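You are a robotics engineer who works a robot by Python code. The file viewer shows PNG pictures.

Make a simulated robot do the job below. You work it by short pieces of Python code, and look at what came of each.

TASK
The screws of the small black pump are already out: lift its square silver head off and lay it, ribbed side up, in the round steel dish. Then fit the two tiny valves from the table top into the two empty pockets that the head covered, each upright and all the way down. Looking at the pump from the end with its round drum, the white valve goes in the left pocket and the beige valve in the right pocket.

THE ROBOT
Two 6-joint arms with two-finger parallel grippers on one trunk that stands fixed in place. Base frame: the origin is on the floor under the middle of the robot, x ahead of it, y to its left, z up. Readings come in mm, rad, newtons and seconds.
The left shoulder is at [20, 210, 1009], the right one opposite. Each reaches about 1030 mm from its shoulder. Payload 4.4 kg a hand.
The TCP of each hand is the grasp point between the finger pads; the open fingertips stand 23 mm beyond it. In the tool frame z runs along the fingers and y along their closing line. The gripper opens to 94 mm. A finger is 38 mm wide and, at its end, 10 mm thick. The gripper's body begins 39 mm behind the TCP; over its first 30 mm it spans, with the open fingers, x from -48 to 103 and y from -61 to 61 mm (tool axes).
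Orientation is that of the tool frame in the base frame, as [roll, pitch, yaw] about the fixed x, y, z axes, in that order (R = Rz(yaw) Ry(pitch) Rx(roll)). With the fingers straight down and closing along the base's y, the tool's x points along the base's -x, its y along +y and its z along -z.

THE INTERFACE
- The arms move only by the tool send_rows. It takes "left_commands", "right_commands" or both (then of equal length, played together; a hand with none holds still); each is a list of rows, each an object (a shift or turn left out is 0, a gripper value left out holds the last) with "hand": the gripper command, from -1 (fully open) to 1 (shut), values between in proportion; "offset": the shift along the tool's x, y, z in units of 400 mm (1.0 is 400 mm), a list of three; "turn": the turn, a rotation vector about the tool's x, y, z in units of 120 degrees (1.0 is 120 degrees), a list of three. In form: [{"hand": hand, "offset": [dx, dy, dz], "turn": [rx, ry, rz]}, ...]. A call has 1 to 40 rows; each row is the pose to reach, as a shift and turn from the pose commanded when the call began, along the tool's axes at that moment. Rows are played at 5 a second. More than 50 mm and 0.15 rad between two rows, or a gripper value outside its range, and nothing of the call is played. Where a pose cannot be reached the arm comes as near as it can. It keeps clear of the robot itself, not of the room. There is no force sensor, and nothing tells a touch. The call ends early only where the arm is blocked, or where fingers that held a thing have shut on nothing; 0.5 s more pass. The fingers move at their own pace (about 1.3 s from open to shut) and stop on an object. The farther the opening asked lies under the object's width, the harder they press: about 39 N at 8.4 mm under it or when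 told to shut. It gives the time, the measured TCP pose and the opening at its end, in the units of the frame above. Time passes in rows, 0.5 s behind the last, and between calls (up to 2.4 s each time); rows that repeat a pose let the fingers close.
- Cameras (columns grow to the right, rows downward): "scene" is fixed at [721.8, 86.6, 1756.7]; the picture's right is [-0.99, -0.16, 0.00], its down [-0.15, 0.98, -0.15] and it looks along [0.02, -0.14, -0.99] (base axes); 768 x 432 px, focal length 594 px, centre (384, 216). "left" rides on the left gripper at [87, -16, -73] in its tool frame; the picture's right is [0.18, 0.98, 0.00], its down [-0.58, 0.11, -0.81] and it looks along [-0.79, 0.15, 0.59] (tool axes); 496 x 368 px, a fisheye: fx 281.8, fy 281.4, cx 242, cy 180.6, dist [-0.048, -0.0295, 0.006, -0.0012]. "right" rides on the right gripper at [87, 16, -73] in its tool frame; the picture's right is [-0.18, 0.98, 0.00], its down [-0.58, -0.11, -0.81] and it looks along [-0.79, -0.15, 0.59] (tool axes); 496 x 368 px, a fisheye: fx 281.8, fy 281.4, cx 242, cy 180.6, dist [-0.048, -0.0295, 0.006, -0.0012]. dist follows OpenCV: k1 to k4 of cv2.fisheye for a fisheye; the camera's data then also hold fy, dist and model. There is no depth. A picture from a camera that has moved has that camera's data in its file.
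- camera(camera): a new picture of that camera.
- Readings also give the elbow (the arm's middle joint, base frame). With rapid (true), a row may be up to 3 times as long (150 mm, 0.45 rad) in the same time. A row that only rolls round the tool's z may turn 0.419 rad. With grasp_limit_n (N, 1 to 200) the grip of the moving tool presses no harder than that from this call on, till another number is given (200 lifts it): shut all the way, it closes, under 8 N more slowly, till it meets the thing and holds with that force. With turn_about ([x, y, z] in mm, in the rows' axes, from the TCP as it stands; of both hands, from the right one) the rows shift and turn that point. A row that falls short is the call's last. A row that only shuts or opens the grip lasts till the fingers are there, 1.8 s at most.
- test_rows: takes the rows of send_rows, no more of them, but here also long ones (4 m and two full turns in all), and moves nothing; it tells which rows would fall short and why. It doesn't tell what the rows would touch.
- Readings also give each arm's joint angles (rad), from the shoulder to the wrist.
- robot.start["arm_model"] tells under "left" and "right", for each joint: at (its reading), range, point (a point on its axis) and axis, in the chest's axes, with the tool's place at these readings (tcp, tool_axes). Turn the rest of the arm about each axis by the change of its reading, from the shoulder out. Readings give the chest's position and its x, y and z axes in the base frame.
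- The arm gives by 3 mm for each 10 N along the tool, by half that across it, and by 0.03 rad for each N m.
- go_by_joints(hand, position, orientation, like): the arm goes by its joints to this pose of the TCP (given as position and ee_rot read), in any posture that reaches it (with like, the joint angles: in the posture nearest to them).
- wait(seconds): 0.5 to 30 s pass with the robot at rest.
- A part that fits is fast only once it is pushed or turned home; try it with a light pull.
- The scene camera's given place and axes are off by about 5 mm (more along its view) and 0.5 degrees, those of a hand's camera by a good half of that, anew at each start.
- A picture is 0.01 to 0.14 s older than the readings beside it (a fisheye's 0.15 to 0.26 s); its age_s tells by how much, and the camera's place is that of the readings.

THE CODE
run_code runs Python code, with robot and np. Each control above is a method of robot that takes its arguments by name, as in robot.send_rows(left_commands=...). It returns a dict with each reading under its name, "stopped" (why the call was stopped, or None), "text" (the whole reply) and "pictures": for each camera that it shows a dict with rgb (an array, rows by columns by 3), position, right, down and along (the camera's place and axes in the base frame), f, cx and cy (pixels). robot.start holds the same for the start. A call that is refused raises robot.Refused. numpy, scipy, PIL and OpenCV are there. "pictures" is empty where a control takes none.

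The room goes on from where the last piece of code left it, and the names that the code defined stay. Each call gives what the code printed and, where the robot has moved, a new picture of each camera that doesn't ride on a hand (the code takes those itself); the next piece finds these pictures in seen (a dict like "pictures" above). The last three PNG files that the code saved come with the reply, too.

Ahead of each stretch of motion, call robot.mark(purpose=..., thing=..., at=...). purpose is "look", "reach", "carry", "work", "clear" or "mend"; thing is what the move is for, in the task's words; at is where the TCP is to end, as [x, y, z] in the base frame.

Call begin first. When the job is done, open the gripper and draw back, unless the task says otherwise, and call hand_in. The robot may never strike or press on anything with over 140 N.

Request:
begin()

```text
The code runs in /workdir/runs/start0.
t: 0.0
left_position: [638.7, 228.5, 1144.2]
left_ee_rot: [3.14, -0.001, -3.141]
left_opening: 94.2
left_joint angles: [-0.251, 0.494, 0.0, 1.499, -0.356, 1.258, 0.38]
left_elbow: [270.7, 282.7, 1399.1]
right_position: [499.9, -265.4, 1145.0]
right_ee_rot: [3.142, -0.002, -3.14]
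right_opening: 93.9
right_joint angles: [-0.251, 0.19, 0.0, 1.932, -0.375, 1.136, 0.431]
right_elbow: [144.5, -335.0, 1444.7]
chest position: [-1.0, 0.4, 1008.9]
chest axes: [[1.0, 0.0, 0.0], [0.0, 1.0, 0.0], [0.0, 0.0, 1.0]]
at 0 s; pictures: scene
```

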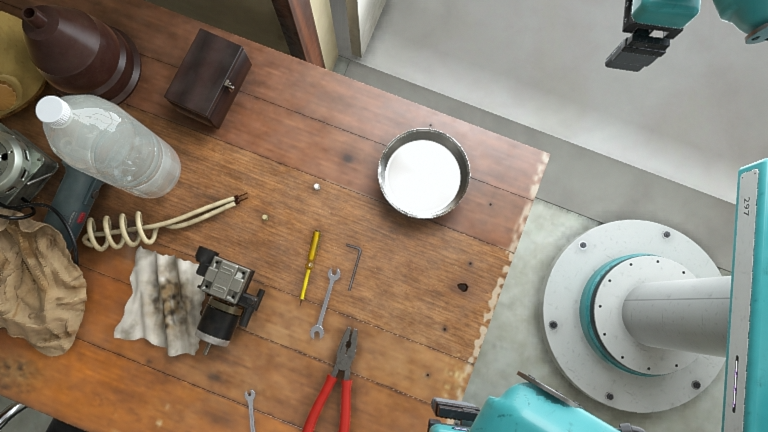

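```python
from PIL import Image
import cv2
s=robot.start
for k,v in s.items():
    if k!='pictures': print(k,v)
for k,p in s['pictures'].items():
    print(k,{a:b for a,b in p.items() if a!='rgb'})
im=s['pictures']['scene']['rgb']
Image.fromarray(im[150:380,170:400]).resize((1150,1150),Image.LANCZOS).save('a.png')
for c in ['left','right']:
    r=robot.camera(camera=c)
    p=r['pictures'][c]
    print({a:b for a,b in p.items() if a!='rgb'})
    Image.fromarray(p['rgb']).resize((992,736),Image.LANCZOS).save(c+'.png')
```

```text
stopped None
text t: 0.0
left_position: [638.7, 228.5, 1144.2]
left_ee_rot: [3.14, -0.001, -3.141]
left_opening: 94.2
left_joint angles: [-0.251, 0.494, 0.0, 1.499, -0.356, 1.258, 0.38]
left_elbow: [270.7, 282.7, 1399.1]
right_position: [499.9, -265.4, 1145.0]
right_ee_rot: [3.142, -0.002, -3.14]
right_opening: 93.9
right_joint angles: [-0.251, 0.19, 0.0, 1.932, -0.375, 1.136, 0.431]
right_elbow: [144.5, -335.0, 1444.7]
chest position: [-1.0, 0.4, 1008.9]
chest axes: [[1.0, 0.0, 0.0], [0.0, 1.0, 0.0], [0.0, 0.0, 1.0]]
t 0.0
left_position [638.7, 228.5, 1144.2]
left_ee_rot [3.14, -0.001, -3.141]
left_opening 94.2
left_joint angles [-0.251, 0.494, 0.0, 1.499, -0.356, 1.258, 0.38]
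left_elbow [270.7, 282.7, 1399.1]
right_position [499.9, -265.4, 1145.0]
right_ee_rot [3.142, -0.002, -3.14]
right_opening 93.9
right_joint angles [-0.251, 0.19, 0.0, 1.932, -0.375, 1.136, 0.431]
right_elbow [144.5, -335.0, 1444.7]
chest position [-1.0, 0.4, 1008.9]
chest axes [[1.0, 0.0, 0.0], [0.0, 1.0, 0.0], [0.0, 0.0, 1.0]]
arm_model {'left': {'at': [-0.25063, 0.4941, 0.0, 1.49959, -0.35622, 1.25768, 0.37996], 'range': [[-2.25147, 2.25147], [-1.46608, 2.05949], [0.0, 0.0], [0.03491, 2.56563], [-2.86234, 2.86234], [-2.00713, 2.00713], [-3.00197, 3.00197]], 'point': [[20.0, 148.4, -167.7], [20.0, 209.6, 0.0], [84.4, 236.5, 121.7], [269.8, 284.0, 390.4], [390.8, 251.1, 390.5], [639.5, 227.7, 312.9], [639.5, 227.7, 242.9]], 'axis': [[0.0, 0.3429, 0.9394], [0.2481, 0.91, -0.3322], [0.0, 0.0, 0.0], [0.2481, 0.91, -0.3322], [-0.8835, 0.3532, 0.3078], [0.3711, 0.9286, -0.0005], [0.0, 0.0005, 1.0]], 'slides': [False, False, False, False, False, False, False], 'tcp': [639.5, 227.6, 135.9], 'tool_axes': [[-1.0, 0.0001, 0.0], [0.0001, 1.0, -0.0005], [0.0, -0.0005, -1.0]]}, 'right': {'at': [-0.25115, 0.19076, 0.0, 1.9326, -0.37472, 1.13708, 0.43057], 'range': [[-2.25147, 2.25147], [-1.46608, 2.05949], [0.0, 0.0], [0.03491, 2.56563], [-2.86234, 2.86234], [-2.00713, 2.00713], [-3.00197, 3.00197]], 'point': [[20.0, -148.4, -167.7], [20.0, -209.6, 0.0], [45.8, -250.6, 131.7], [144.9, -334.3, 435.0], [263.4, -296.3, 419.8], [500.6, -265.1, 313.9], [500.6, -265.1, 243.9]], 'axis': [[0.0, 0.3429, -0.9394], [-0.2486, 0.9099, 0.3321], [0.0, 0.0, 0.0], [-0.2486, 0.9099, 0.3321], [0.8245, 0.3787, -0.4204], [-0.4174, 0.9087, 0.0], [-0.0001, -0.0001, -1.0]], 'slides': [False, False, False, False, False, False, False], 'tcp': [500.6, -265.2, 136.9], 'tool_axes': [[-1.0, -0.0001, 0.0001], [-0.0001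, 1.0, -0.0001], [-0.0001, -0.0001, -1.0]]}}
scene {'position': array([ 721.8,   86.6, 1756.7]), 'right': array([-0.9877, -0.1561,  0.    ]), 'down': array([-0.1545,  0.977 , -0.1468]), 'along': array([ 0.0229, -0.145 , -0.9892]), 'f': 593.5, 'cx': 384.0, 'cy': 216.0, 'age_s': 0.092}
right {'position': array([ 415.1, -248.6, 1219.3]), 'right': array([ 0.1832,  0.9831, -0.0015]), 'down': array([ 0.5822, -0.1073,  0.8059]), 'along': array([ 0.7922, -0.1485, -0.592 ]), 'f': 281.8, 'cx': 242.0, 'cy': 180.6, 'fy': 281.4, 'dist': array([-0.048 , -0.0295,  0.006 , -0.0012]), 'model': 'fisheye', 'age_s': 0.26}
left {'position': array([ 553.4,  211.5, 1217.1]), 'right': array([-1.837e-01,  9.830e-01, -8.000e-04]), 'down': array([0.5806, 0.1091, 0.8068]), 'along': array([ 0.7932,  0.1477, -0.5907]), 'f': 281.8, 'cx': 242.0, 'cy': 180.6, 'fy': 281.4, 'dist': array([-0.048 , -0.0295,  0.006 , -0.0012]), 'model': 'fisheye', 'age_s': 0.221}
{'position': array([ 553.4,  211.5, 1217.1]), 'right': array([-1.837e-01,  9.830e-01, -8.000e-04]), 'down': array([0.5806, 0.1091, 0.8068]), 'along': array([ 0.7932,  0.1477, -0.5907]), 'f': 281.8, 'cx': 242.0, 'cy': 180.6, 'fy': 281.4, 'dist': array([-0.048 , -0.0295,  0.006 , -0.0012]), 'model': 'fisheye', 'age_s': 0.221}
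{'position': array([ 415.1, -248.6, 1219.3]), 'right': array([ 0.1832,  0.9831, -0.0015]), 'down': array([ 0.5822, -0.1073,  0.8059]), 'along': array([ 0.7922, -0.1485, -0.592 ]), 'f': 281.8, 'cx': 242.0, 'cy': 180.6, 'fy': 281.4, 'dist': array([-0.048 , -0.0295,  0.006 , -0.0012]), 'model': 'fisheye', 'age_s': 0.26}
at 0 s; pictures: a.png, left.png, right.png
```

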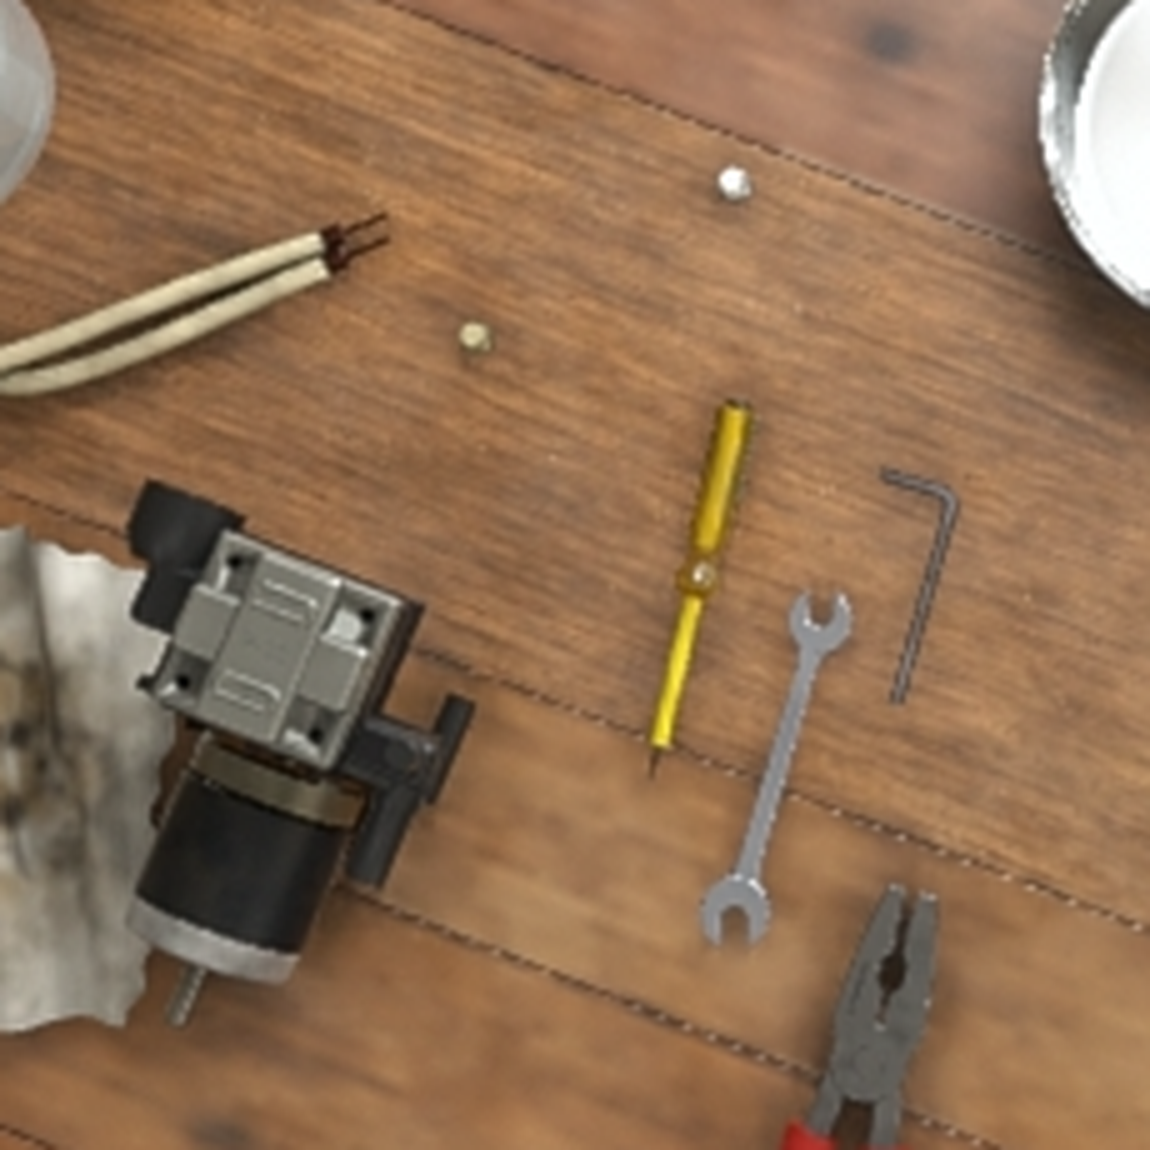

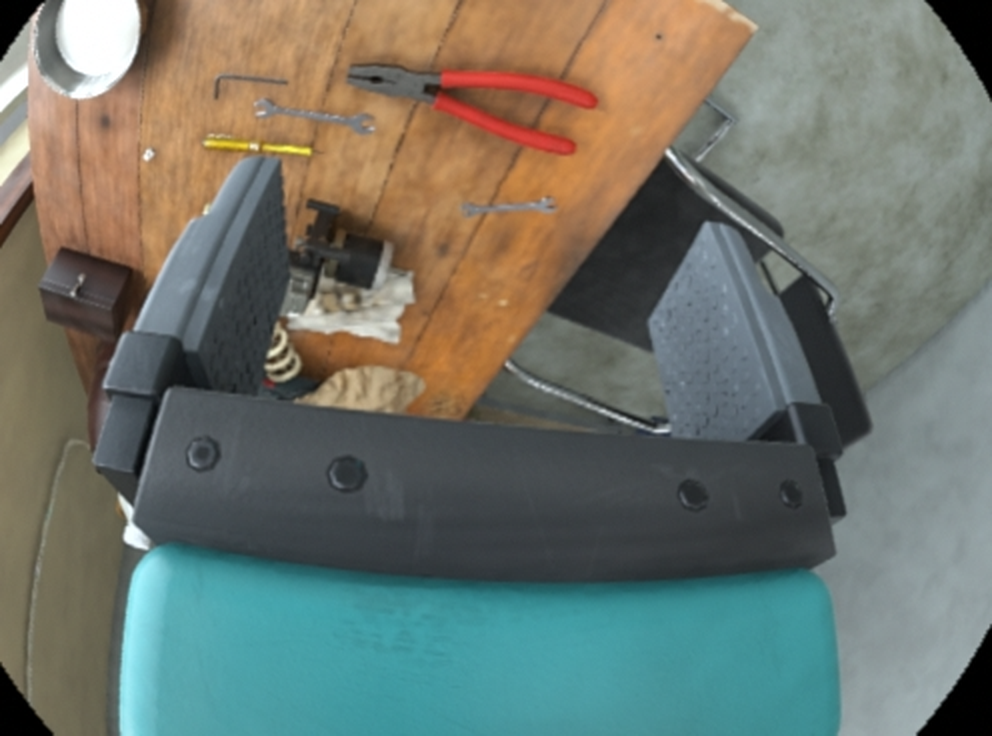

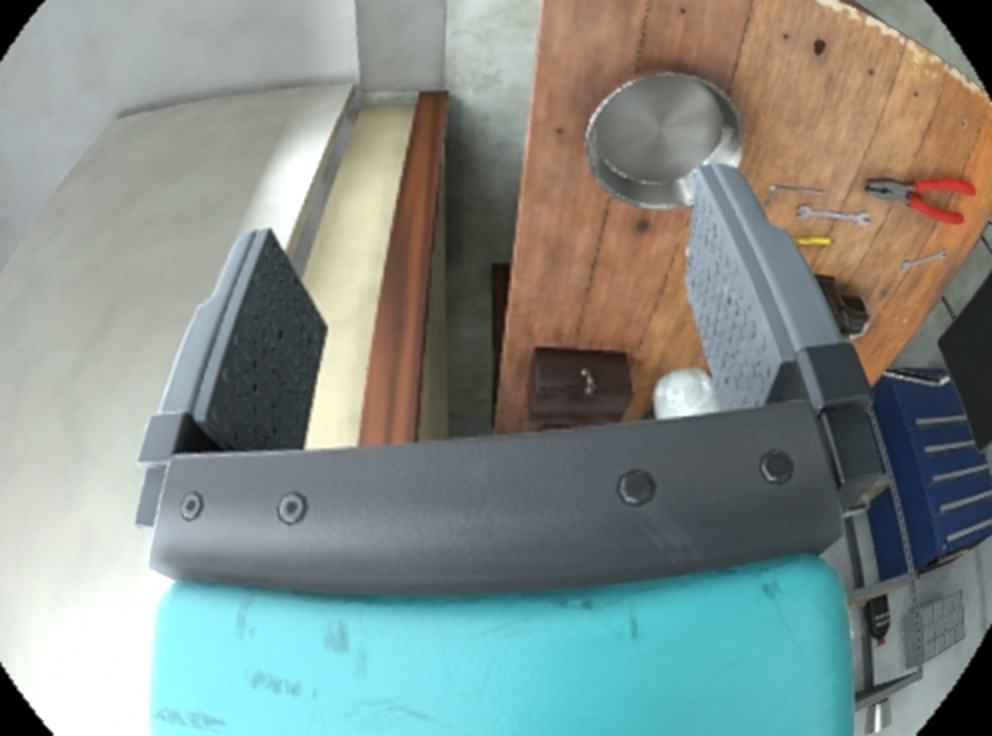

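```python
from scipy.spatial.transform import Rotation as Rot
from scipy.optimize import least_squares
def ray(p,u,v):
    x=(u-p['cx'])/p['f']; y=(v-p['cy'])/p.get('fy',p['f'])
    if p.get('model')=='fisheye':
        td=np.hypot(x,y); k=p['dist']; t=td
        for _ in range(30):
            t=t-(t*(1+k[0]*t**2+k[1]*t**4+k[2]*t**6+k[3]*t**8)-td)/(1+3*k[0]*t**2+5*k[1]*t**4+7*k[2]*t**6+9*k[3]*t**8)
        d=np.array([np.sin(t)*x/max(td,1e-9),np.sin(t)*y/max(td,1e-9),np.cos(t)])
    else:
        d=np.array([x,y,1.]); d/=np.linalg.norm(d)
    w=d[0]*np.array(p['right'])+d[1]*np.array(p['down'])+d[2]*np.array(p['along'])
    return np.array(p['position'],float), w/np.linalg.norm(w)
def proj(p,X):
    X=np.atleast_2d(X)-np.array(p['position'])
    c=np.stack([X@np.array(p['right']),X@np.array(p['down']),X@np.array(p['along'])],1)
    if p.get('model')=='fisheye':
        r=np.hypot(c[:,0],c[:,1]); t=np.arctan2(r,c[:,2]); k=p['dist']
        td=t*(1+k[0]*t**2+k[1]*t**4+k[2]*t**6+k[3]*t**8)
        o=np.stack([p['cx']+p['f']*td*c[:,0]/np.maximum(r,1e-9),p['cy']+p['fy']*td*c[:,1]/np.maximum(r,1e-9)],1)
    else:
        o=np.stack([p['cx']+p['f']*c[:,0]/c[:,2],p['cy']+p['f']*c[:,1]/c[:,2]],1)
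    return o if len(o)>1 else o[0]
def onz(p,u,v,z):
    o,d=ray(p,u,v); return o+d*(z-o[2])/d[2]
def tri(obs):
    A=np.zeros((3,3)); b=np.zeros(3); rs=[]
    for p,u,v in obs:
        o,d=ray(p,u,v); M=np.eye(3)-np.outer(d,d); A+=M; b+=M@o; rs.append((o,M))
    X=np.linalg.solve(A,b)
    return X,[round(float(np.linalg.norm(M@(X-o))),2) for o,M in rs]
from PIL import ImageDraw
def crop(p,u0,v0,u1,v1,name,sc=None,pts=None,grid=10,gamma=1.0):
    im=p['rgb'][v0:v1,u0:u1]
    if gamma!=1: im=(255*(im/255.)**gamma).astype(np.uint8)
    sc=sc or int(1000/max(u1-u0,v1-v0))
    I=Image.fromarray(np.ascontiguousarray(im).astype(np.uint8)).resize(((u1-u0)*sc,(v1-v0)*sc),Image.BICUBIC)
    D=ImageDraw.Draw(I)
    # integer coordinate = pixel centre
    for u in range((u0//grid+1)*grid,u1,grid):
        x=(u-u0+.5)*sc; D.line([x,0,x,8],fill=(255,255,0)); D.text((x+2,8),str(u),fill=(255,255,0))
    for v in range((v0//grid+1)*grid,v1,grid):
        y=(v-v0+.5)*sc; D.line([0,y,8,y],fill=(255,255,0)); D.text((10,y-5),str(v),fill=(255,255,0))
    if pts is not None:
        for u,v in np.atleast_2d(pts):
            x=(u-u0+.5)*sc; y=(v-v0+.5)*sc; D.ellipse([x-1.5,y-1.5,x+1.5,y+1.5],fill=(255,0,0))
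    I.save(name); return sc
np.set_printoptions(precision=2,suppress=True)
def avgpic(c,n=6):
    ps=[robot.camera(camera=c)['pictures'][c] for _ in range(n)]
    p=dict(ps[-1]); p['rgb']=np.mean([q['rgb'].astype(float) for q in ps],0).round().astype(np.uint8)
    return p
S0=avgpic('scene'); L0=avgpic('left'); R0=avgpic('right')
print(np.abs(S0['rgb'].astype(int)-s['pictures']['scene']['rgb']).mean())
crop(S0,180,230,280,360,'a.png',sc=8)
crop(L0,60,20,230,180,'b.png',sc=6)
crop(R0,280,20,496,190,'c.png',sc=5)
```

```text
0.6187829539609053
at 0 s; pictures: a.png, b.png, c.png
```

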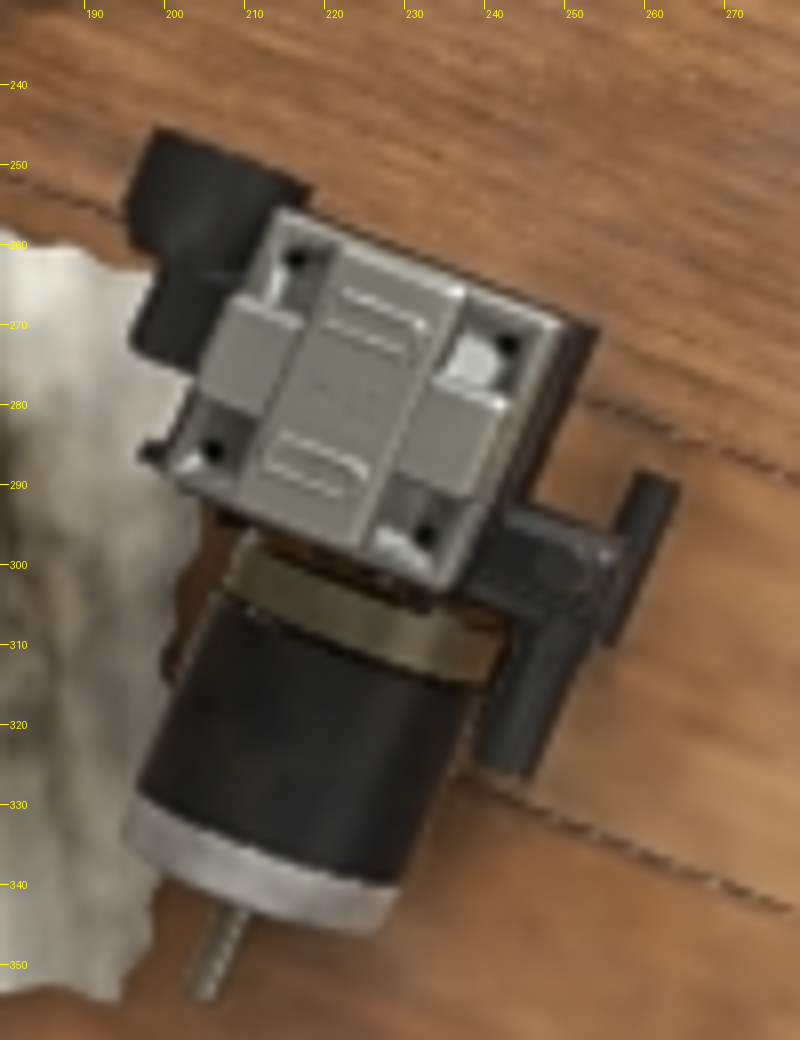

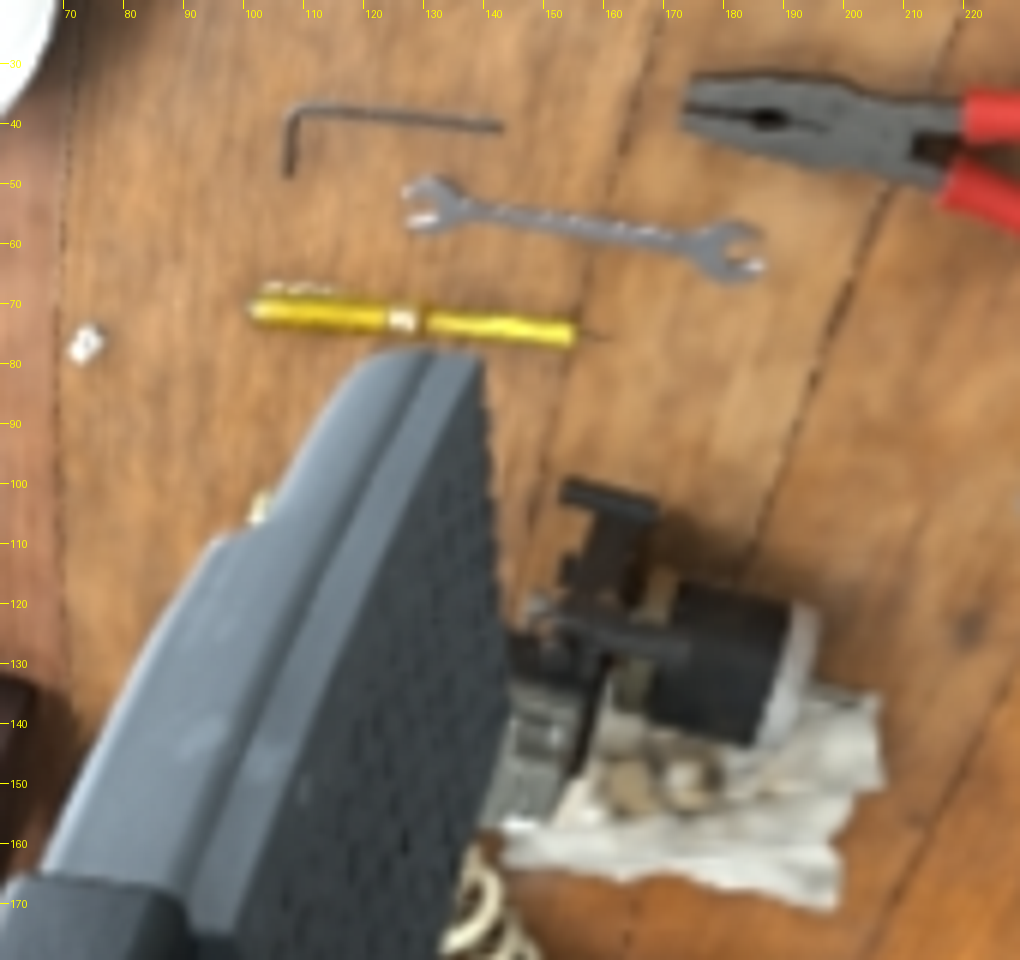

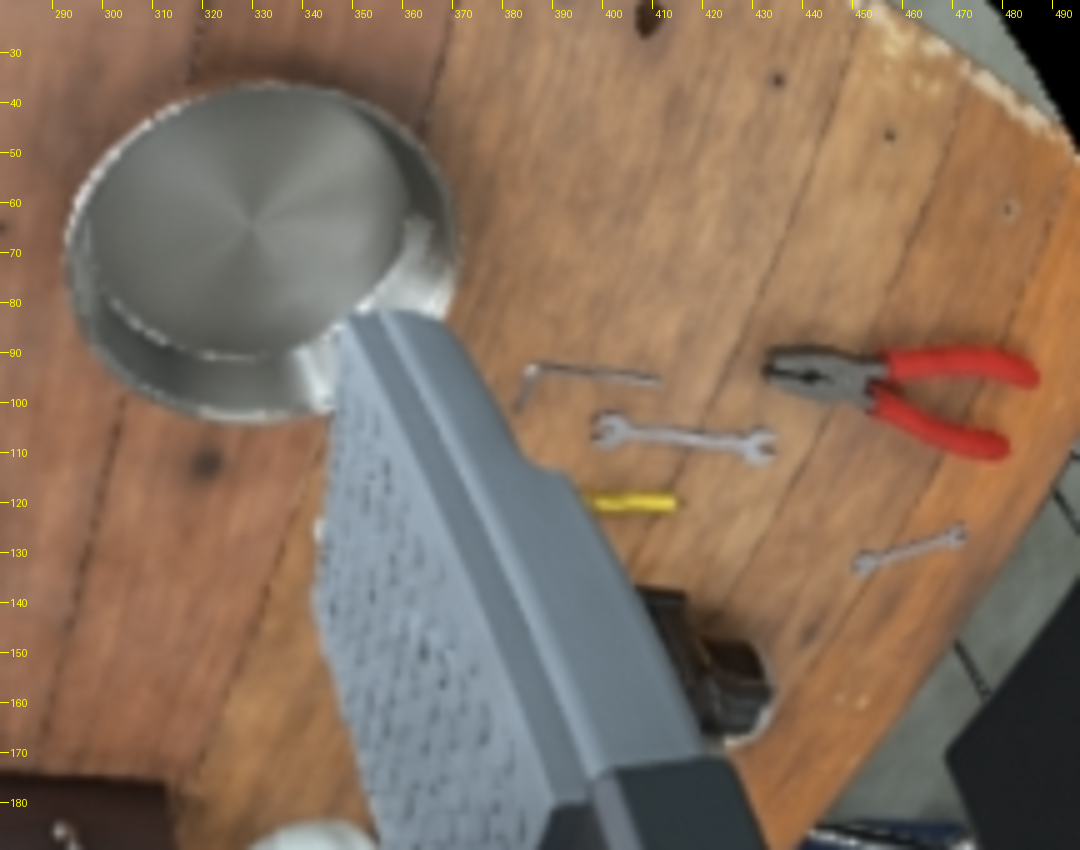

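```python
crop(S0,250,170,380,350,'a.png',sc=6)
crop(S0,330,110,490,310,'b.png',sc=5)
crop(S0,0,0,300,300,'c.png',sc=3,grid=20)
```

```text
at 0 s; pictures: a.png, b.png, c.png
```

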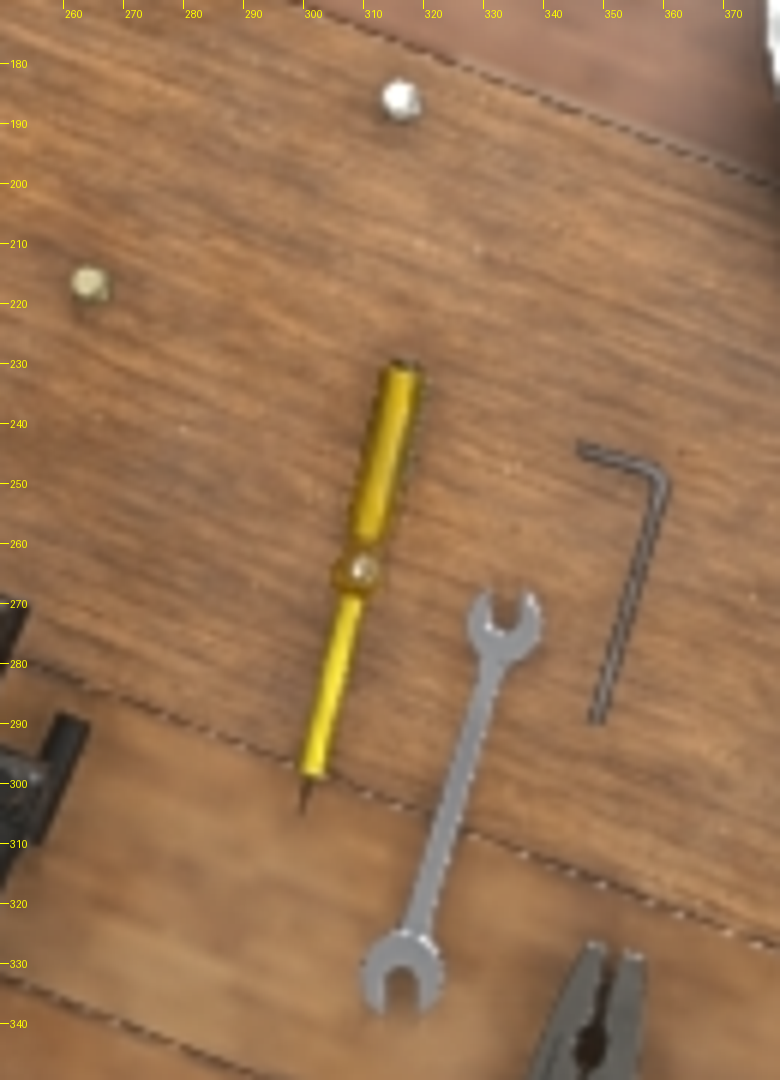

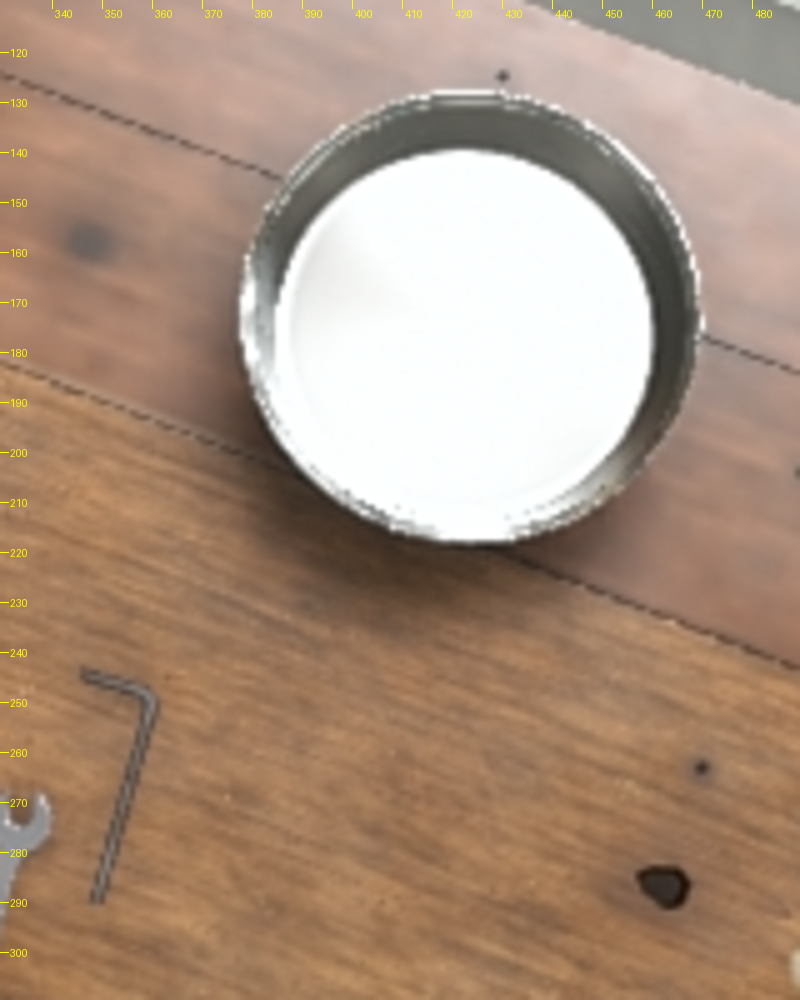

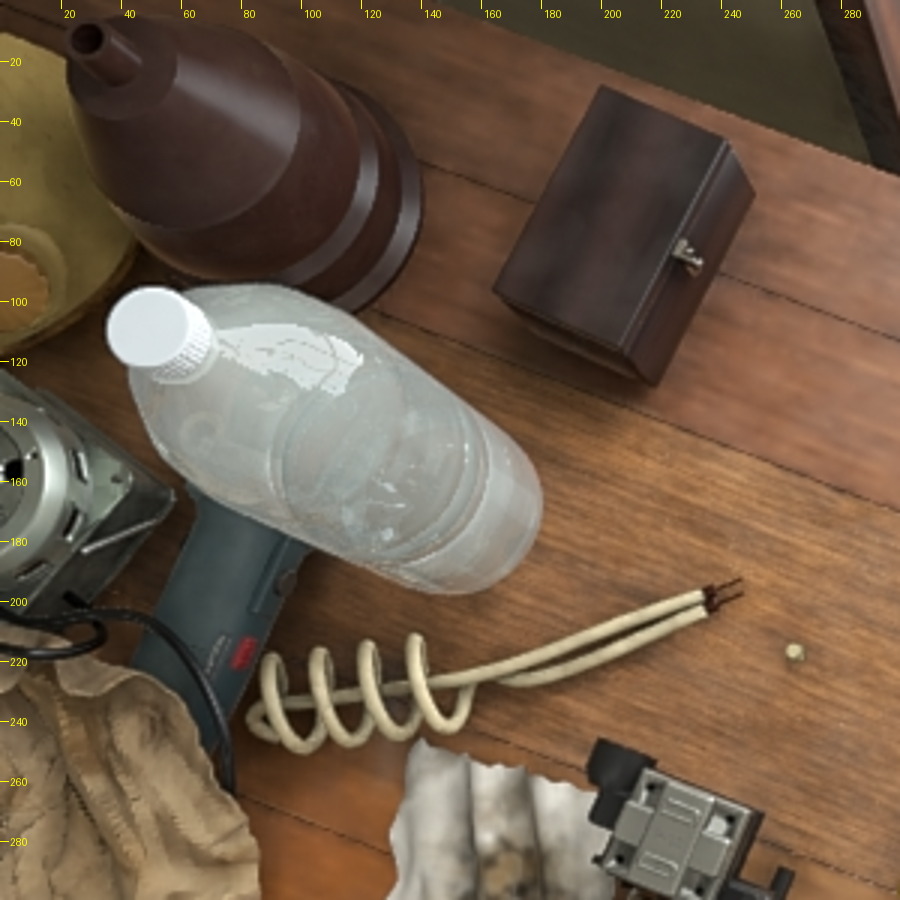

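```python
F={'allen_end':[(S0,348.8,290),(L0,143.2,40.7),(R0,412,96)],
'allen_tip':[(S0,345.8,244),(L0,107.5,49),(R0,383.2,101.5)],
'allen_corner':[(S0,359,249),(L0,109,38.3),(R0,386.3,93.3)],
'sd_yellow_end':[(S0,301.5,299),(L0,155,75.2),(R0,414.5,120)],
'plier_hole':[(S0,348,344),(L0,187,39),(R0,441.5,94.7)],
'white':[(S0,316.2,186.2),(L0,73.5,76.8)],
'knot':[(S0,347.5,158),(R0,320.8,112.2)],
'knot2':[(S0,470,263),(R0,435,35.5)],
'dishc':[(S0,422.5,177.5),(R0,330,64.5)],
}
for k,o in F.items(): print(k,*tri(o))
```

```text
allen_end [782.39  72.76 758.88] [1.02, 1.2, 0.52]
allen_tip [800.44  -2.51 756.79] [0.85, 0.85, 1.45]
allen_corner [776.83   2.1  756.41] [1.06, 0.86, 1.07]
sd_yellow_end [857.55  98.39 761.57] [1.58, 1.6, 0.29]
plier_hole [768.78 157.21 769.26] [2.28, 2.27, 0.17]
white [866.63 -93.07 760.44] [1.15, 1.15]
knot [ 823.   -150.35  752.16] [1.07, 1.07]
knot2 [586.83  16.61 862.14] [19.69, 19.69]
dishc [ 690.22 -133.92  767.25] [0.2, 0.2]
at 0 s; pictures: none, as the robot has not moved
```

```python
crop(L0,60,65,170,205,'a.png',sc=7,gamma=0.7)
crop(L0,310,100,430,230,'b.png',sc=7,gamma=0.8)
crop(S0,580,0,720,90,'c.png',sc=7,gamma=0.7)
for z in [800,820,840,860]:
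    print(z,[onz(S0,u,v,z)[:2] for u,v in [(214.3,255.3),(249.8,269.5),(235,303.5),(199.8,288.5)]])
print(onz(S0,264.2,216.7,765))
```

```text
800 [array([1004.41,   52.44]), array([943.51,  65.95]), array([956.6 , 122.78]), array([1016.82,  108.25])]
820 [array([998.5 ,  53.15]), array([938.87,  66.39]), array([951.69, 122.02]), array([1010.65,  107.8 ])]
840 [array([992.6 ,  53.86]), array([934.24,  66.82]), array([946.78, 121.27]), array([1004.48,  107.35])]
860 [array([986.69,  54.58]), array([929.6 ,  67.25]), array([941.87, 120.51]), array([998.32, 106.9 ])]
[944.41 -26.   765.  ]
at 0 s; pictures: a.png, b.png, c.png
```

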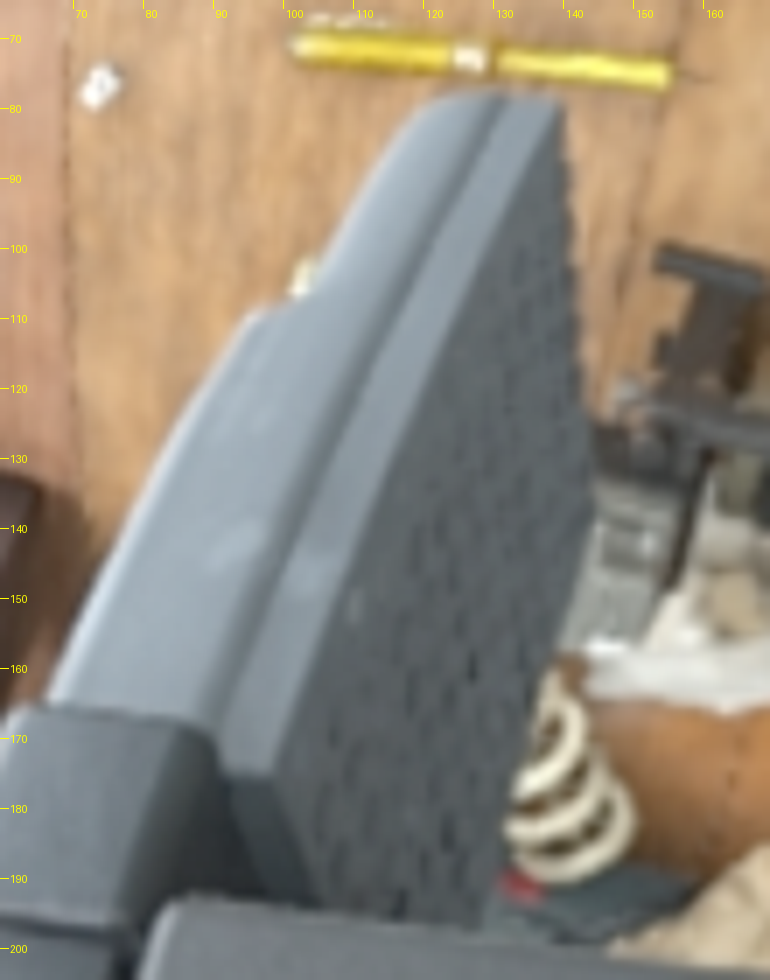

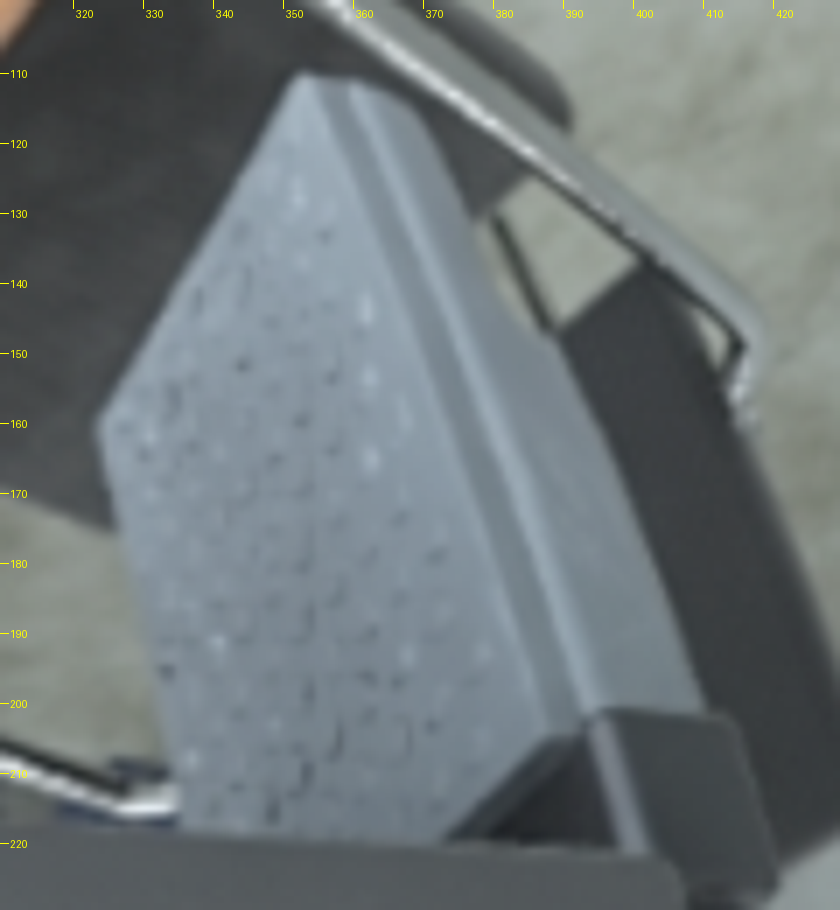

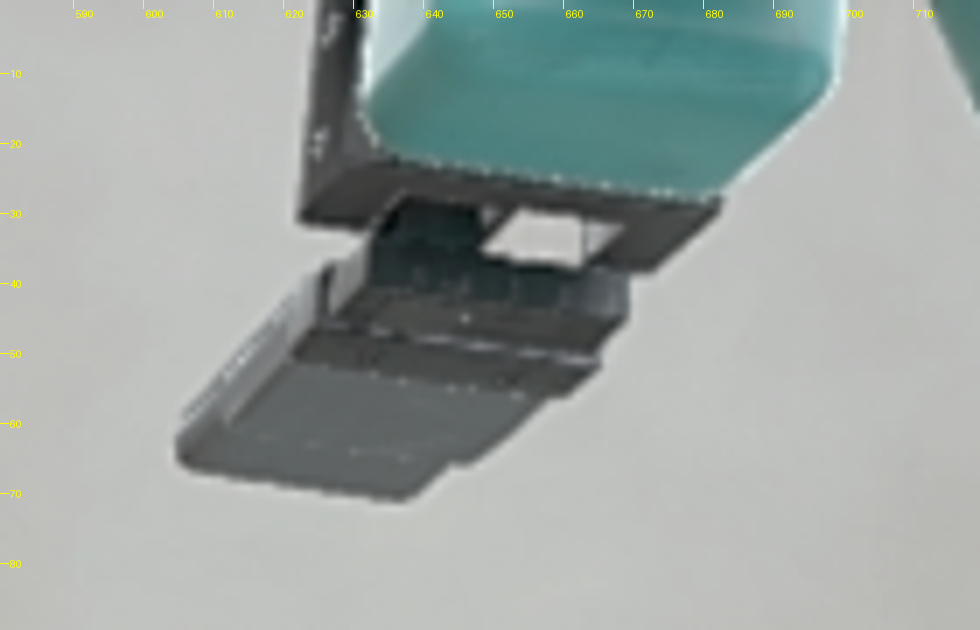

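```python
def pose(r,h): return np.array(r[h+'_position'],float), Rot.from_euler('xyz',r[h+'_ee_rot']).as_matrix()
P,R=pose(s,'left')
def toolcam(p,P,R):
    q=dict(p); q['position']=R.T@(p['position']-P)
    for k in ['right','down','along']: q[k]=R.T@p[k]
    return q
LT=toolcam(L0,P,R); print({k:np.round(LT[k],4).tolist() for k in ['position','right','down','along']})
def ony(p,u,v,y):
    o,d=ray(p,u,v); return o+d*(y-o[1])/d[1]
for u,v in [(139.8,79),(144.3,136.5),(98.5,175.3)]: print(ony(LT,u,v,-47.1))
for u,v in [(352.2,109.8),(323.2,160.5),(387.5,204.5)]: print(ony(LT,u,v,47.1))
AM=s['arm_model']; CH=np.array(s['chest position'])
def fk(h,q,allp=False):
    m=AM[h]; T=np.eye(4); pts=[]
    for i in range(7):
        a=np.array(m['axis'][i]); p=np.array(m['point'][i])
        pts.append(T[:3,:3]@p+T[:3,3]+CH)
        if np.linalg.norm(a)<.5: continue
        Ri=Rot.from_rotvec(a/np.linalg.norm(a)*(q[i]-m['at'][i])).as_matrix()
        Ti=np.eye(4); Ti[:3,:3]=Ri; Ti[:3,3]=p-Ri@p; T=T@Ti
    Pp=T[:3,:3]@np.array(m['tcp'])+T[:3,3]+CH; Rr=T[:3,:3]@np.array(m['tool_axes']).T
    return (Pp,Rr,pts) if allp else (Pp,Rr)
idx=[0,1,3,4,5,6]
def ik(h,Pt,Rt,q0):
    rg=np.array(AM[h]['range'])[idx]
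    def f(x):
        q=np.zeros(7); q[idx]=x; p,r=fk(h,q)
        return np.r_[p-Pt,300*Rot.from_matrix(r@Rt.T).as_rotvec()]
    x0=np.clip(np.array(q0)[idx],rg[:,0]+1e-3,rg[:,1]-1e-3)
    o=least_squares(f,x0,bounds=(rg[:,0],rg[:,1])); q=np.zeros(7); q[idx]=o.x
    return q,np.linalg.norm(o.fun)
def Rt(az,tilt,top=True):
    az=np.radians(az); t=np.radians(tilt); f=np.array([np.cos(az),np.sin(az),0]); up=np.array([0,0,1.])
    z=f*np.sin(t)-up*np.cos(t); x=f*np.cos(t)+up*np.sin(t)
    if not top: x=-x
    return np.stack([x,np.cross(z,x),z],1)
qL=s['left_joint angles']; qR=s['right_joint angles']
for name,h,Pt,az in [('head','left',[965,88,840],-12.5),('pocket','left',[975,86,845],-12.5),('beige','left',[944,-26,787],-14),('white','left',[866,-93,787],-19),('beige','right',[944,-26,787],11),('white','right',[866,-93,787],8),('dish','left',[690,-134,790],-27)]:
    for t in [25,30,35,40,45,50]:
        q,e=ik(h,np.array(Pt,float),Rt(az,t),[-.25,1,0,.6,-.3,.8,-2.6])
        print(name,h,t,q,round(e,1))
```

```text
{'position': [85.3829, -16.8335, -72.8416], 'right': [0.1831, 0.9831, 0.0025], 'down': [-0.5799, 0.11, -0.8072], 'along': [-0.7939, 0.1463, 0.5901]}
[ 20.67 -47.1   20.51]
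[-13.82 -47.1   20.97]
[ 20.77 -47.1  -28.66]
[19.16 47.1  24.07]
[-17.8   47.1   23.56]
[ 20.08  47.1  -27.61]
head left 25 [-0.19  1.48  0.    0.4  -0.44  0.86 -3.  ] 30.4
head left 30 [-0.19  1.48  0.    0.43 -0.44  0.77 -3.  ] 18.9
head left 35 [-0.18  1.47  0.    0.47 -0.45  0.67 -3.  ] 8.0
head left 40 [-0.17  1.44  0.    0.56 -0.48  0.53 -2.97] 0.0
head left 45 [-0.16  1.37  0.    0.76 -0.69  0.33 -2.76] 0.0
head left 50 [-0.09  1.32  0.    0.96 -1.44  0.14 -2.04] 0.0
pocket left 25 [-0.2   1.49  0.    0.38 -0.44  0.86 -3.  ] 38.7
pocket left 30 [-0.19  1.49  0.    0.4  -0.45  0.78 -3.  ] 27.0
pocket left 35 [-0.18  1.49  0.    0.42 -0.45  0.69 -3.  ] 15.9
pocket left 40 [-0.18  1.48  0.    0.45 -0.46  0.59 -3.  ] 5.4
pocket left 45 [-0.17  1.43  0.    0.6  -0.54  0.42 -2.91] 0.0
pocket left 50 [-0.14  1.37  0.    0.82 -0.96  0.2  -2.51] 0.0
beige left 25 [-0.29  1.63  0.    0.29 -0.44  0.86 -2.95] 29.5
beige left 30 [-0.28  1.64  0.    0.29 -0.46  0.78 -2.94] 17.8
beige left 35 [-0.28  1.65  0.    0.3  -0.48  0.7  -2.92] 6.6
beige left 40 [-0.27  1.56  0.    0.54 -0.63  0.49 -2.76] 0.0
beige left 45 [-0.24  1.49  0.    0.79 -1.06  0.28 -2.33] 0.0
beige left 50 [-0.17  1.45  0.    0.91 -1.82  0.18 -1.63] 0.0
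white left 25 [-0.38  1.46  0.    0.76 -0.54  0.66 -2.79] 0.0
white left 30 [-0.37  1.41  0.    0.92 -0.7   0.49 -2.63] 0.0
white left 35 [-0.34  1.37  0.    1.06 -1.    0.34 -2.34] 0.0
white left 40 [-0.29  1.35  0.    1.17 -1.56  0.24 -1.82] 0.0
white left 45 [-0.24  1.34  0.    1.2  -2.11  0.21 -1.32] 0.0
white left 50 [-0.2   1.34  0.    1.18 -2.52  0.23 -0.95] 0.0
beige right 25 [-0.24  1.62  0.    0.29 -0.44  0.88 -2.96] 19.1
beige right 30 [-0.23  1.62  0.    0.29 -0.45  0.8  -2.95] 7.3
beige right 35 [-0.22  1.54  0.    0.52 -0.56  0.6  -2.83] 0.0
beige right 40 [-0.21  1.46  0.    0.76 -0.82  0.38 -2.56] 0.0
beige right 45 [-0.16  1.41  0.    0.93 -1.38  0.23 -2.03] 0.0
beige right 50 [-0.1   1.4   0.    0.98 -2.05  0.18 -1.41] 0.0
white right 25 [-0.17  1.24  0.    1.15 -0.77  0.48 -2.54] 0.0
white right 30 [-0.14  1.21  0.    1.27 -1.08  0.34 -2.25] 0.0
white right 35 [-0.09  1.19  0.    1.36 -1.59  0.26 -1.79] 0.0
white right 40 [-0.04  1.18  0.    1.38 -2.09  0.24 -1.34] 0.0
white right 45 [-0.    1.19  0.    1.37 -2.48  0.25 -0.99] 0.0
white right 50 [ 0.02  1.19  0.    1.36 -2.77  0.3  -0.73] 0.0
dish left 25 [-0.42  1.14  0.    1.69 -1.55  0.28 -1.75] 0.0
dish left 30 [-0.37  1.14  0.    1.72 -2.02  0.27 -1.34] 0.0
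dish left 35 [-0.33  1.14  0.    1.72 -2.38  0.3  -1.03] 0.0
dish left 40 [-0.31  1.14  0.    1.72 -2.64  0.35 -0.8 ] 0.0
dish left 45 [-0.42  1.15  0.    1.6  -0.33 -0.15 -3.  ] 89.2
dish left 50 [-0.41  1.15  0.    1.63 -0.33 -0.27 -3.  ] 95.0
at 0 s; pictures: none, as the robot has not moved
```

```python
F={'pipe_end':[(S0,242,326),(L0,173.5,127)],'foot':[(S0,262,289),(L0,153.5,101)],'headcorner':[(S0,235,303.5),(L0,156,134)],'fit':[(S0,250,300),(L0,152,124)],'drumtop':[(S0,211,338),(L0,187,137)],'farrib':[(S0,204,277),(L0,148,157)]}
for k,o in F.items(): print(k,*tri(o))
for Pt in [[965,88,860],[965,88,900],[965,88,940],[940,93,920],[920,97,930],[985,84,870],[985,84,900]]:
    for t in [42,45,48]:
        q,e=ik('left',np.array(Pt,float),Rt(-12.5,t),[-.25,1,0,.6,-.3,.8,-2.6])
        q2,e2=ik('left',np.array(Pt,float),Rt(-12.5,t),[-.25,1,0,.6,2.4,-.5,.4])
        print(Pt,t,q,round(e,1),q2,round(e2,1))
crop(S0,410,360,650,432,'c.png',sc=5,gamma=0.8)
```

```text
pipe_end [931.72 150.85 826.91] [3.06, 3.06]
foot [926.55  92.87 757.99] [1.02, 1.02]
headcorner [946.2  117.95 836.7 ] [3.69, 3.69]
fit [925.67 109.38 831.05] [3.64, 3.64]
drumtop [982.08 177.32 801.29] [4.37, 4.37]
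farrib [1000.43   93.12  848.91] [4.27, 4.27]
[965, 88, 860] 42 [-0.17  1.38  0.    0.66 -0.54  0.47 -2.91] 0.0 [-0.02  1.41  0.    0.46  2.86 -0.57 -0.14] 5.6
[965, 88, 860] 45 [-0.17  1.35  0.    0.77 -0.66  0.35 -2.79] 0.0 [-0.02  1.38  0.    0.54  2.86 -0.47 -0.14] 4.7
[965, 88, 860] 48 [-0.15  1.32  0.    0.88 -0.92  0.23 -2.54] 0.0 [-0.02  1.36  0.    0.6   2.86 -0.38 -0.13] 4.2
[965, 88, 900] 42 [-0.19  1.34  0.    0.65 -0.5   0.52 -2.94] 0.0 [-0.04  1.36  0.    0.46  2.86 -0.62 -0.13] 5.7
[965, 88, 900] 45 [-0.18  1.3   0.    0.75 -0.6   0.41 -2.84] 0.0 [-0.04  1.33  0.    0.54  2.86 -0.52 -0.13] 4.7
[965, 88, 900] 48 [-0.17  1.28  0.    0.86 -0.77  0.29 -2.67] 0.0 [-0.03  1.31  0.    0.61  2.86 -0.42 -0.13] 4.1
[965, 88, 940] 42 [-0.21  1.31  0.    0.61 -0.47  0.59 -2.97] 0.0 [-0.06  1.33  0.    0.43  2.86 -0.68 -0.13] 6.6
[965, 88, 940] 45 [-0.2   1.27  0.    0.72 -0.55  0.47 -2.89] 0.0 [-0.05  1.3   0.    0.52  2.86 -0.57 -0.12] 5.3
[965, 88, 940] 48 [-0.2   1.24  0.    0.82 -0.66  0.36 -2.78] 0.0 [-0.05  1.27  0.    0.59  2.86 -0.48 -0.12] 4.6
[940, 93, 920] 42 [-0.19  1.2   0.    0.93 -0.66  0.4  -2.76] 0.0 [-0.04  1.23  0.    0.7   2.85 -0.52 -0.1 ] 0.0
[940, 93, 920] 45 [-0.18  1.18  0.    1.01 -0.83  0.3  -2.6 ] 0.0 [-0.04  1.21  0.    0.75  2.84 -0.43 -0.1 ] 0.0
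[940, 93, 920] 48 [-0.15  1.16  0.    1.11 -1.17  0.2  -2.27] 0.0 [-0.03  1.2   0.    0.8   2.83 -0.34 -0.09] 0.0
[920, 97, 930] 42 [-0.19  1.12  0.    1.1  -0.81  0.34 -2.61] 0.0 [-0.04  1.15  0.    0.84  2.81 -0.46 -0.06] 0.0
[920, 97, 930] 45 [-0.17  1.1   0.    1.18 -1.08  0.24 -2.36] 0.0 [-0.04  1.14  0.    0.89  2.79 -0.38 -0.05] 0.0
[920, 97, 930] 48 [-0.12  1.08  0.    1.25 -1.53  0.17 -1.93] 0.0 [-0.03  1.12  0.    0.93  2.78 -0.3  -0.03] 0.0
[985, 84, 870] 42 [-0.19  1.47  0.    0.42 -0.46  0.59 -3.  ] 9.3 [-0.04  1.48  0.    0.27  2.86 -0.67 -0.15] 17.2
[985, 84, 870] 45 [-0.18  1.47  0.    0.44 -0.46  0.53 -3.  ] 3.3 [-0.03  1.46  0.    0.34  2.86 -0.58 -0.14] 14.2
[985, 84, 870] 48 [-0.17  1.44  0.    0.53 -0.52  0.42 -2.95] 0.0 [-0.03  1.43  0.    0.41  2.86 -0.49 -0.14] 12.3
[985, 84, 900] 42 [-0.2   1.43  0.    0.43 -0.45  0.62 -3.  ] 10.0 [-0.05  1.45  0.    0.27  2.86 -0.7  -0.15] 17.3
[985, 84, 900] 45 [-0.19  1.43  0.    0.45 -0.46  0.56 -3.  ] 3.9 [-0.04  1.43  0.    0.33  2.86 -0.62 -0.14] 14.2
[985, 84, 900] 48 [-0.19  1.4   0.    0.53 -0.5   0.46 -2.96] 0.0 [-0.04  1.4   0.    0.41  2.86 -0.52 -0.13] 12.1
at 0 s; pictures: c.png
```

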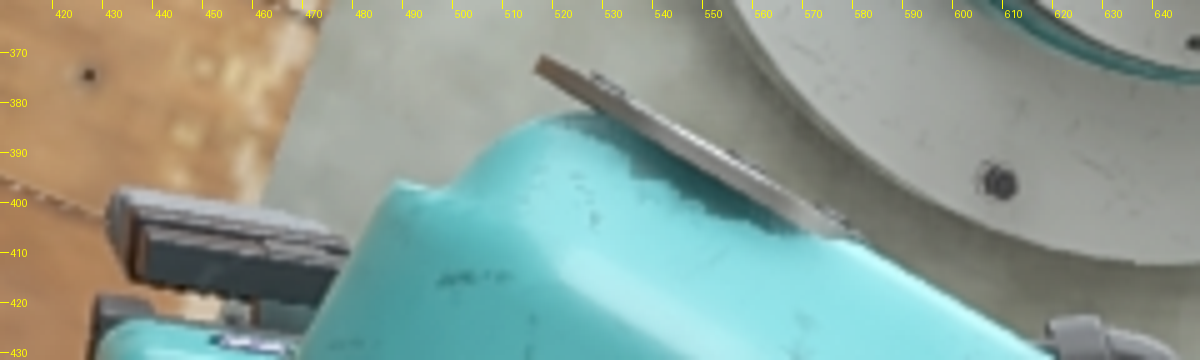

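```python
CMD={'left':[np.array([639.5,227.6,1144.8]),np.diag([-1.,1,-1])]}
LOG=[]
def g_of(op): return float(np.clip(1-2*op/94.,-1,1))
def mkrows(poses,h='left',ops=None):
    P0,R0_=CMD[h]; rows=[]
    for i,(p,r) in enumerate(poses):
        row={'offset':(R0_.T@(np.array(p)-P0)/400).tolist(),'turn':(Rot.from_matrix(R0_.T@r).as_rotvec()/np.radians(120)).tolist()}
        if ops is not None and ops[i] is not None: row['hand']=g_of(ops[i])
        rows.append(row)
    return rows
def play(poses,ops=None,h='left',**kw):
    global last
    r=robot.send_rows(**{h+'_commands':mkrows(poses,h,ops)},**kw); last=r
    CMD[h]=[np.array(poses[-1][0],float),poses[-1][1]]
    p,R=pose(r,h); LOG.append((CMD[h][0].copy(),CMD[h][1].copy(),r))
    print('t',r['t'],'stopped',r['stopped'],'pos',p,'err',p-CMD[h][0],'roterr(mrad)',1000*Rot.from_matrix(R@CMD[h][1].T).as_rotvec(),'open',r[h+'_opening'],'q',r[h+'_joint angles'])
    if r['stopped']: print(r['text'])
    return r
def test(poses,ops=None,h='left'):
    print(robot.test_rows(**{h+'_commands':mkrows(poses,h,ops)})['text'])
def ease(n,a=0.25):
    t=np.linspace(0,1,2001); v=np.minimum(1,np.minimum(t,1-t)/a); c=np.cumsum(v); c/=c[-1]
    return np.interp(np.arange(1,n+1)/n,t,c)
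P1=np.array([900,102,935.]); R1=Rt(-12.5,45)
q1,e=ik('left',P1,R1,[-.25,1,0,.6,-.3,.8,-2.6]); print(q1,e)
q0=np.array(AM['left']['at'])
poses=[]; qq=q0
for u in ease(28):
    p=CMD['left'][0]*(1-u)+P1*u
    # lean forward while rolling about the fingers
    Rl=Rot.from_rotvec(-np.radians(45*u)*np.array([np.sin(np.radians(12.5)),np.cos(np.radians(12.5)),0])).as_matrix()
    r=Rl@Rt(180-192.5*u,0)
    poses.append((p,r)); qq,e=ik('left',p,r,qq); print(p,qq,round(e,1), round(Rot.from_matrix(r@poses[max(0,len(poses)-2)][1].T).magnitude(),3))
print(poses[-1][1]-R1)
```

```text
[-0.14  1.04  0.    1.31 -1.37  0.2  -2.07] 6.723300944775877e-13
[ 640.4   227.17 1144.08] [-0.25  0.5   0.    1.5  -0.36  1.26  0.37] 0.0 0.0
[ 643.07  225.88 1141.93] [-0.25  0.5   0.    1.5  -0.36  1.24  0.34] 0.0 0.035
[ 647.51  223.74 1138.35] [-0.25  0.51  0.    1.5  -0.36  1.22  0.28] 0.0 0.059
[ 653.73  220.74 1133.34] [-0.25  0.52  0.    1.49 -0.37  1.2   0.21] 0.0 0.082
[ 661.71  216.89 1126.91] [-0.25  0.53  0.    1.49 -0.37  1.16  0.11] 0.0 0.106
[ 671.47  212.18 1119.05] [-0.25  0.55  0.    1.49 -0.38  1.12 -0.01] 0.0 0.129
[ 683.    206.62 1109.76] [-0.25  0.57  0.    1.49 -0.39  1.07 -0.15] 0.0 0.153
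[ 695.41  200.64 1099.77] [-0.24  0.59  0.    1.49 -0.4   1.02 -0.3 ] 0.0 0.164
[ 707.81  194.66 1089.78] [-0.24  0.61  0.    1.48 -0.42  0.96 -0.45] 0.0 0.164
[ 720.22  188.68 1079.79] [-0.24  0.63  0.    1.48 -0.43  0.91 -0.6 ] 0.0 0.164
[ 732.62  182.7  1069.8 ] [-0.24  0.65  0.    1.47 -0.45  0.85 -0.74] 0.0 0.164
[ 745.03  176.72 1059.81] [-0.23  0.68  0.    1.47 -0.47  0.8  -0.88] 0.0 0.164
[ 757.43  170.74 1049.82] [-0.23  0.7   0.    1.46 -0.49  0.75 -1.03] 0.0 0.164
[ 769.84  164.76 1039.83] [-0.23  0.73  0.    1.45 -0.52  0.7  -1.16] 0.0 0.164
[ 782.24  158.78 1029.84] [-0.22  0.75  0.    1.45 -0.55  0.64 -1.3 ] 0.0 0.164
[ 794.65  152.8  1019.85] [-0.22  0.78  0.    1.44 -0.58  0.59 -1.43] 0.0 0.164
[ 807.05  146.82 1009.86] [-0.22  0.81  0.    1.43 -0.62  0.54 -1.56] 0.0 0.164
[819.46 140.83 999.87] [-0.21  0.83  0.    1.41 -0.66  0.49 -1.68] 0.0 0.164
[831.86 134.85 989.88] [-0.21  0.86  0.    1.4  -0.72  0.44 -1.79] 0.0 0.164
[844.27 128.87 979.89] [-0.2   0.89  0.    1.39 -0.78  0.39 -1.89] 0.0 0.164
[856.67 122.89 969.9 ] [-0.19  0.92  0.    1.38 -0.87  0.35 -1.97] 0.0 0.164
[868.18 117.34 960.63] [-0.18  0.95  0.    1.36 -0.96  0.3  -2.03] 0.0 0.152
[877.91 112.65 952.79] [-0.17  0.98  0.    1.35 -1.07  0.27 -2.06] 0.0 0.129
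[885.87 108.81 946.38] [-0.16  1.    0.    1.34 -1.17  0.24 -2.08] 0.0 0.105
[892.06 105.83 941.39] [-0.15  1.02  0.    1.33 -1.25  0.22 -2.08] 0.0 0.082
[896.48 103.7  937.83] [-0.15  1.03  0.    1.32 -1.32  0.21 -2.07] 0.0 0.059
[899.13 102.42 935.7 ] [-0.14  1.04  0.    1.32 -1.36  0.2  -2.07] 0.0 0.035
[900. 102. 935.] [-0.14  1.04  0.    1.31 -1.37  0.2  -2.07] 0.0 0.012
[[-0.  0.  0.]
 [ 0.  0.  0.]
 [ 0. -0.  0.]]
at 0 s; pictures: none, as the robot has not moved
```

```python
poses=[]
for u in ease(32):
    p=CMD['left'][0]*(1-u)+P1*u
    Rl=Rot.from_rotvec(-np.radians(45*u)*np.array([np.sin(np.radians(12.5)),np.cos(np.radians(12.5)),0])).as_matrix()
    poses.append((p,Rl@Rt(180-192.5*u,0)))
t=robot.test_rows(left_commands=mkrows(poses)); print(t['text'])
```

```text
left hand would fall short: row 27, 28, 29, 30, 31, 32 (row 27: the arm is stretched; short by 8.0 mm and 3.805 rad; another posture of the arm reaches the last pose)
at 0 s; pictures: scene
```

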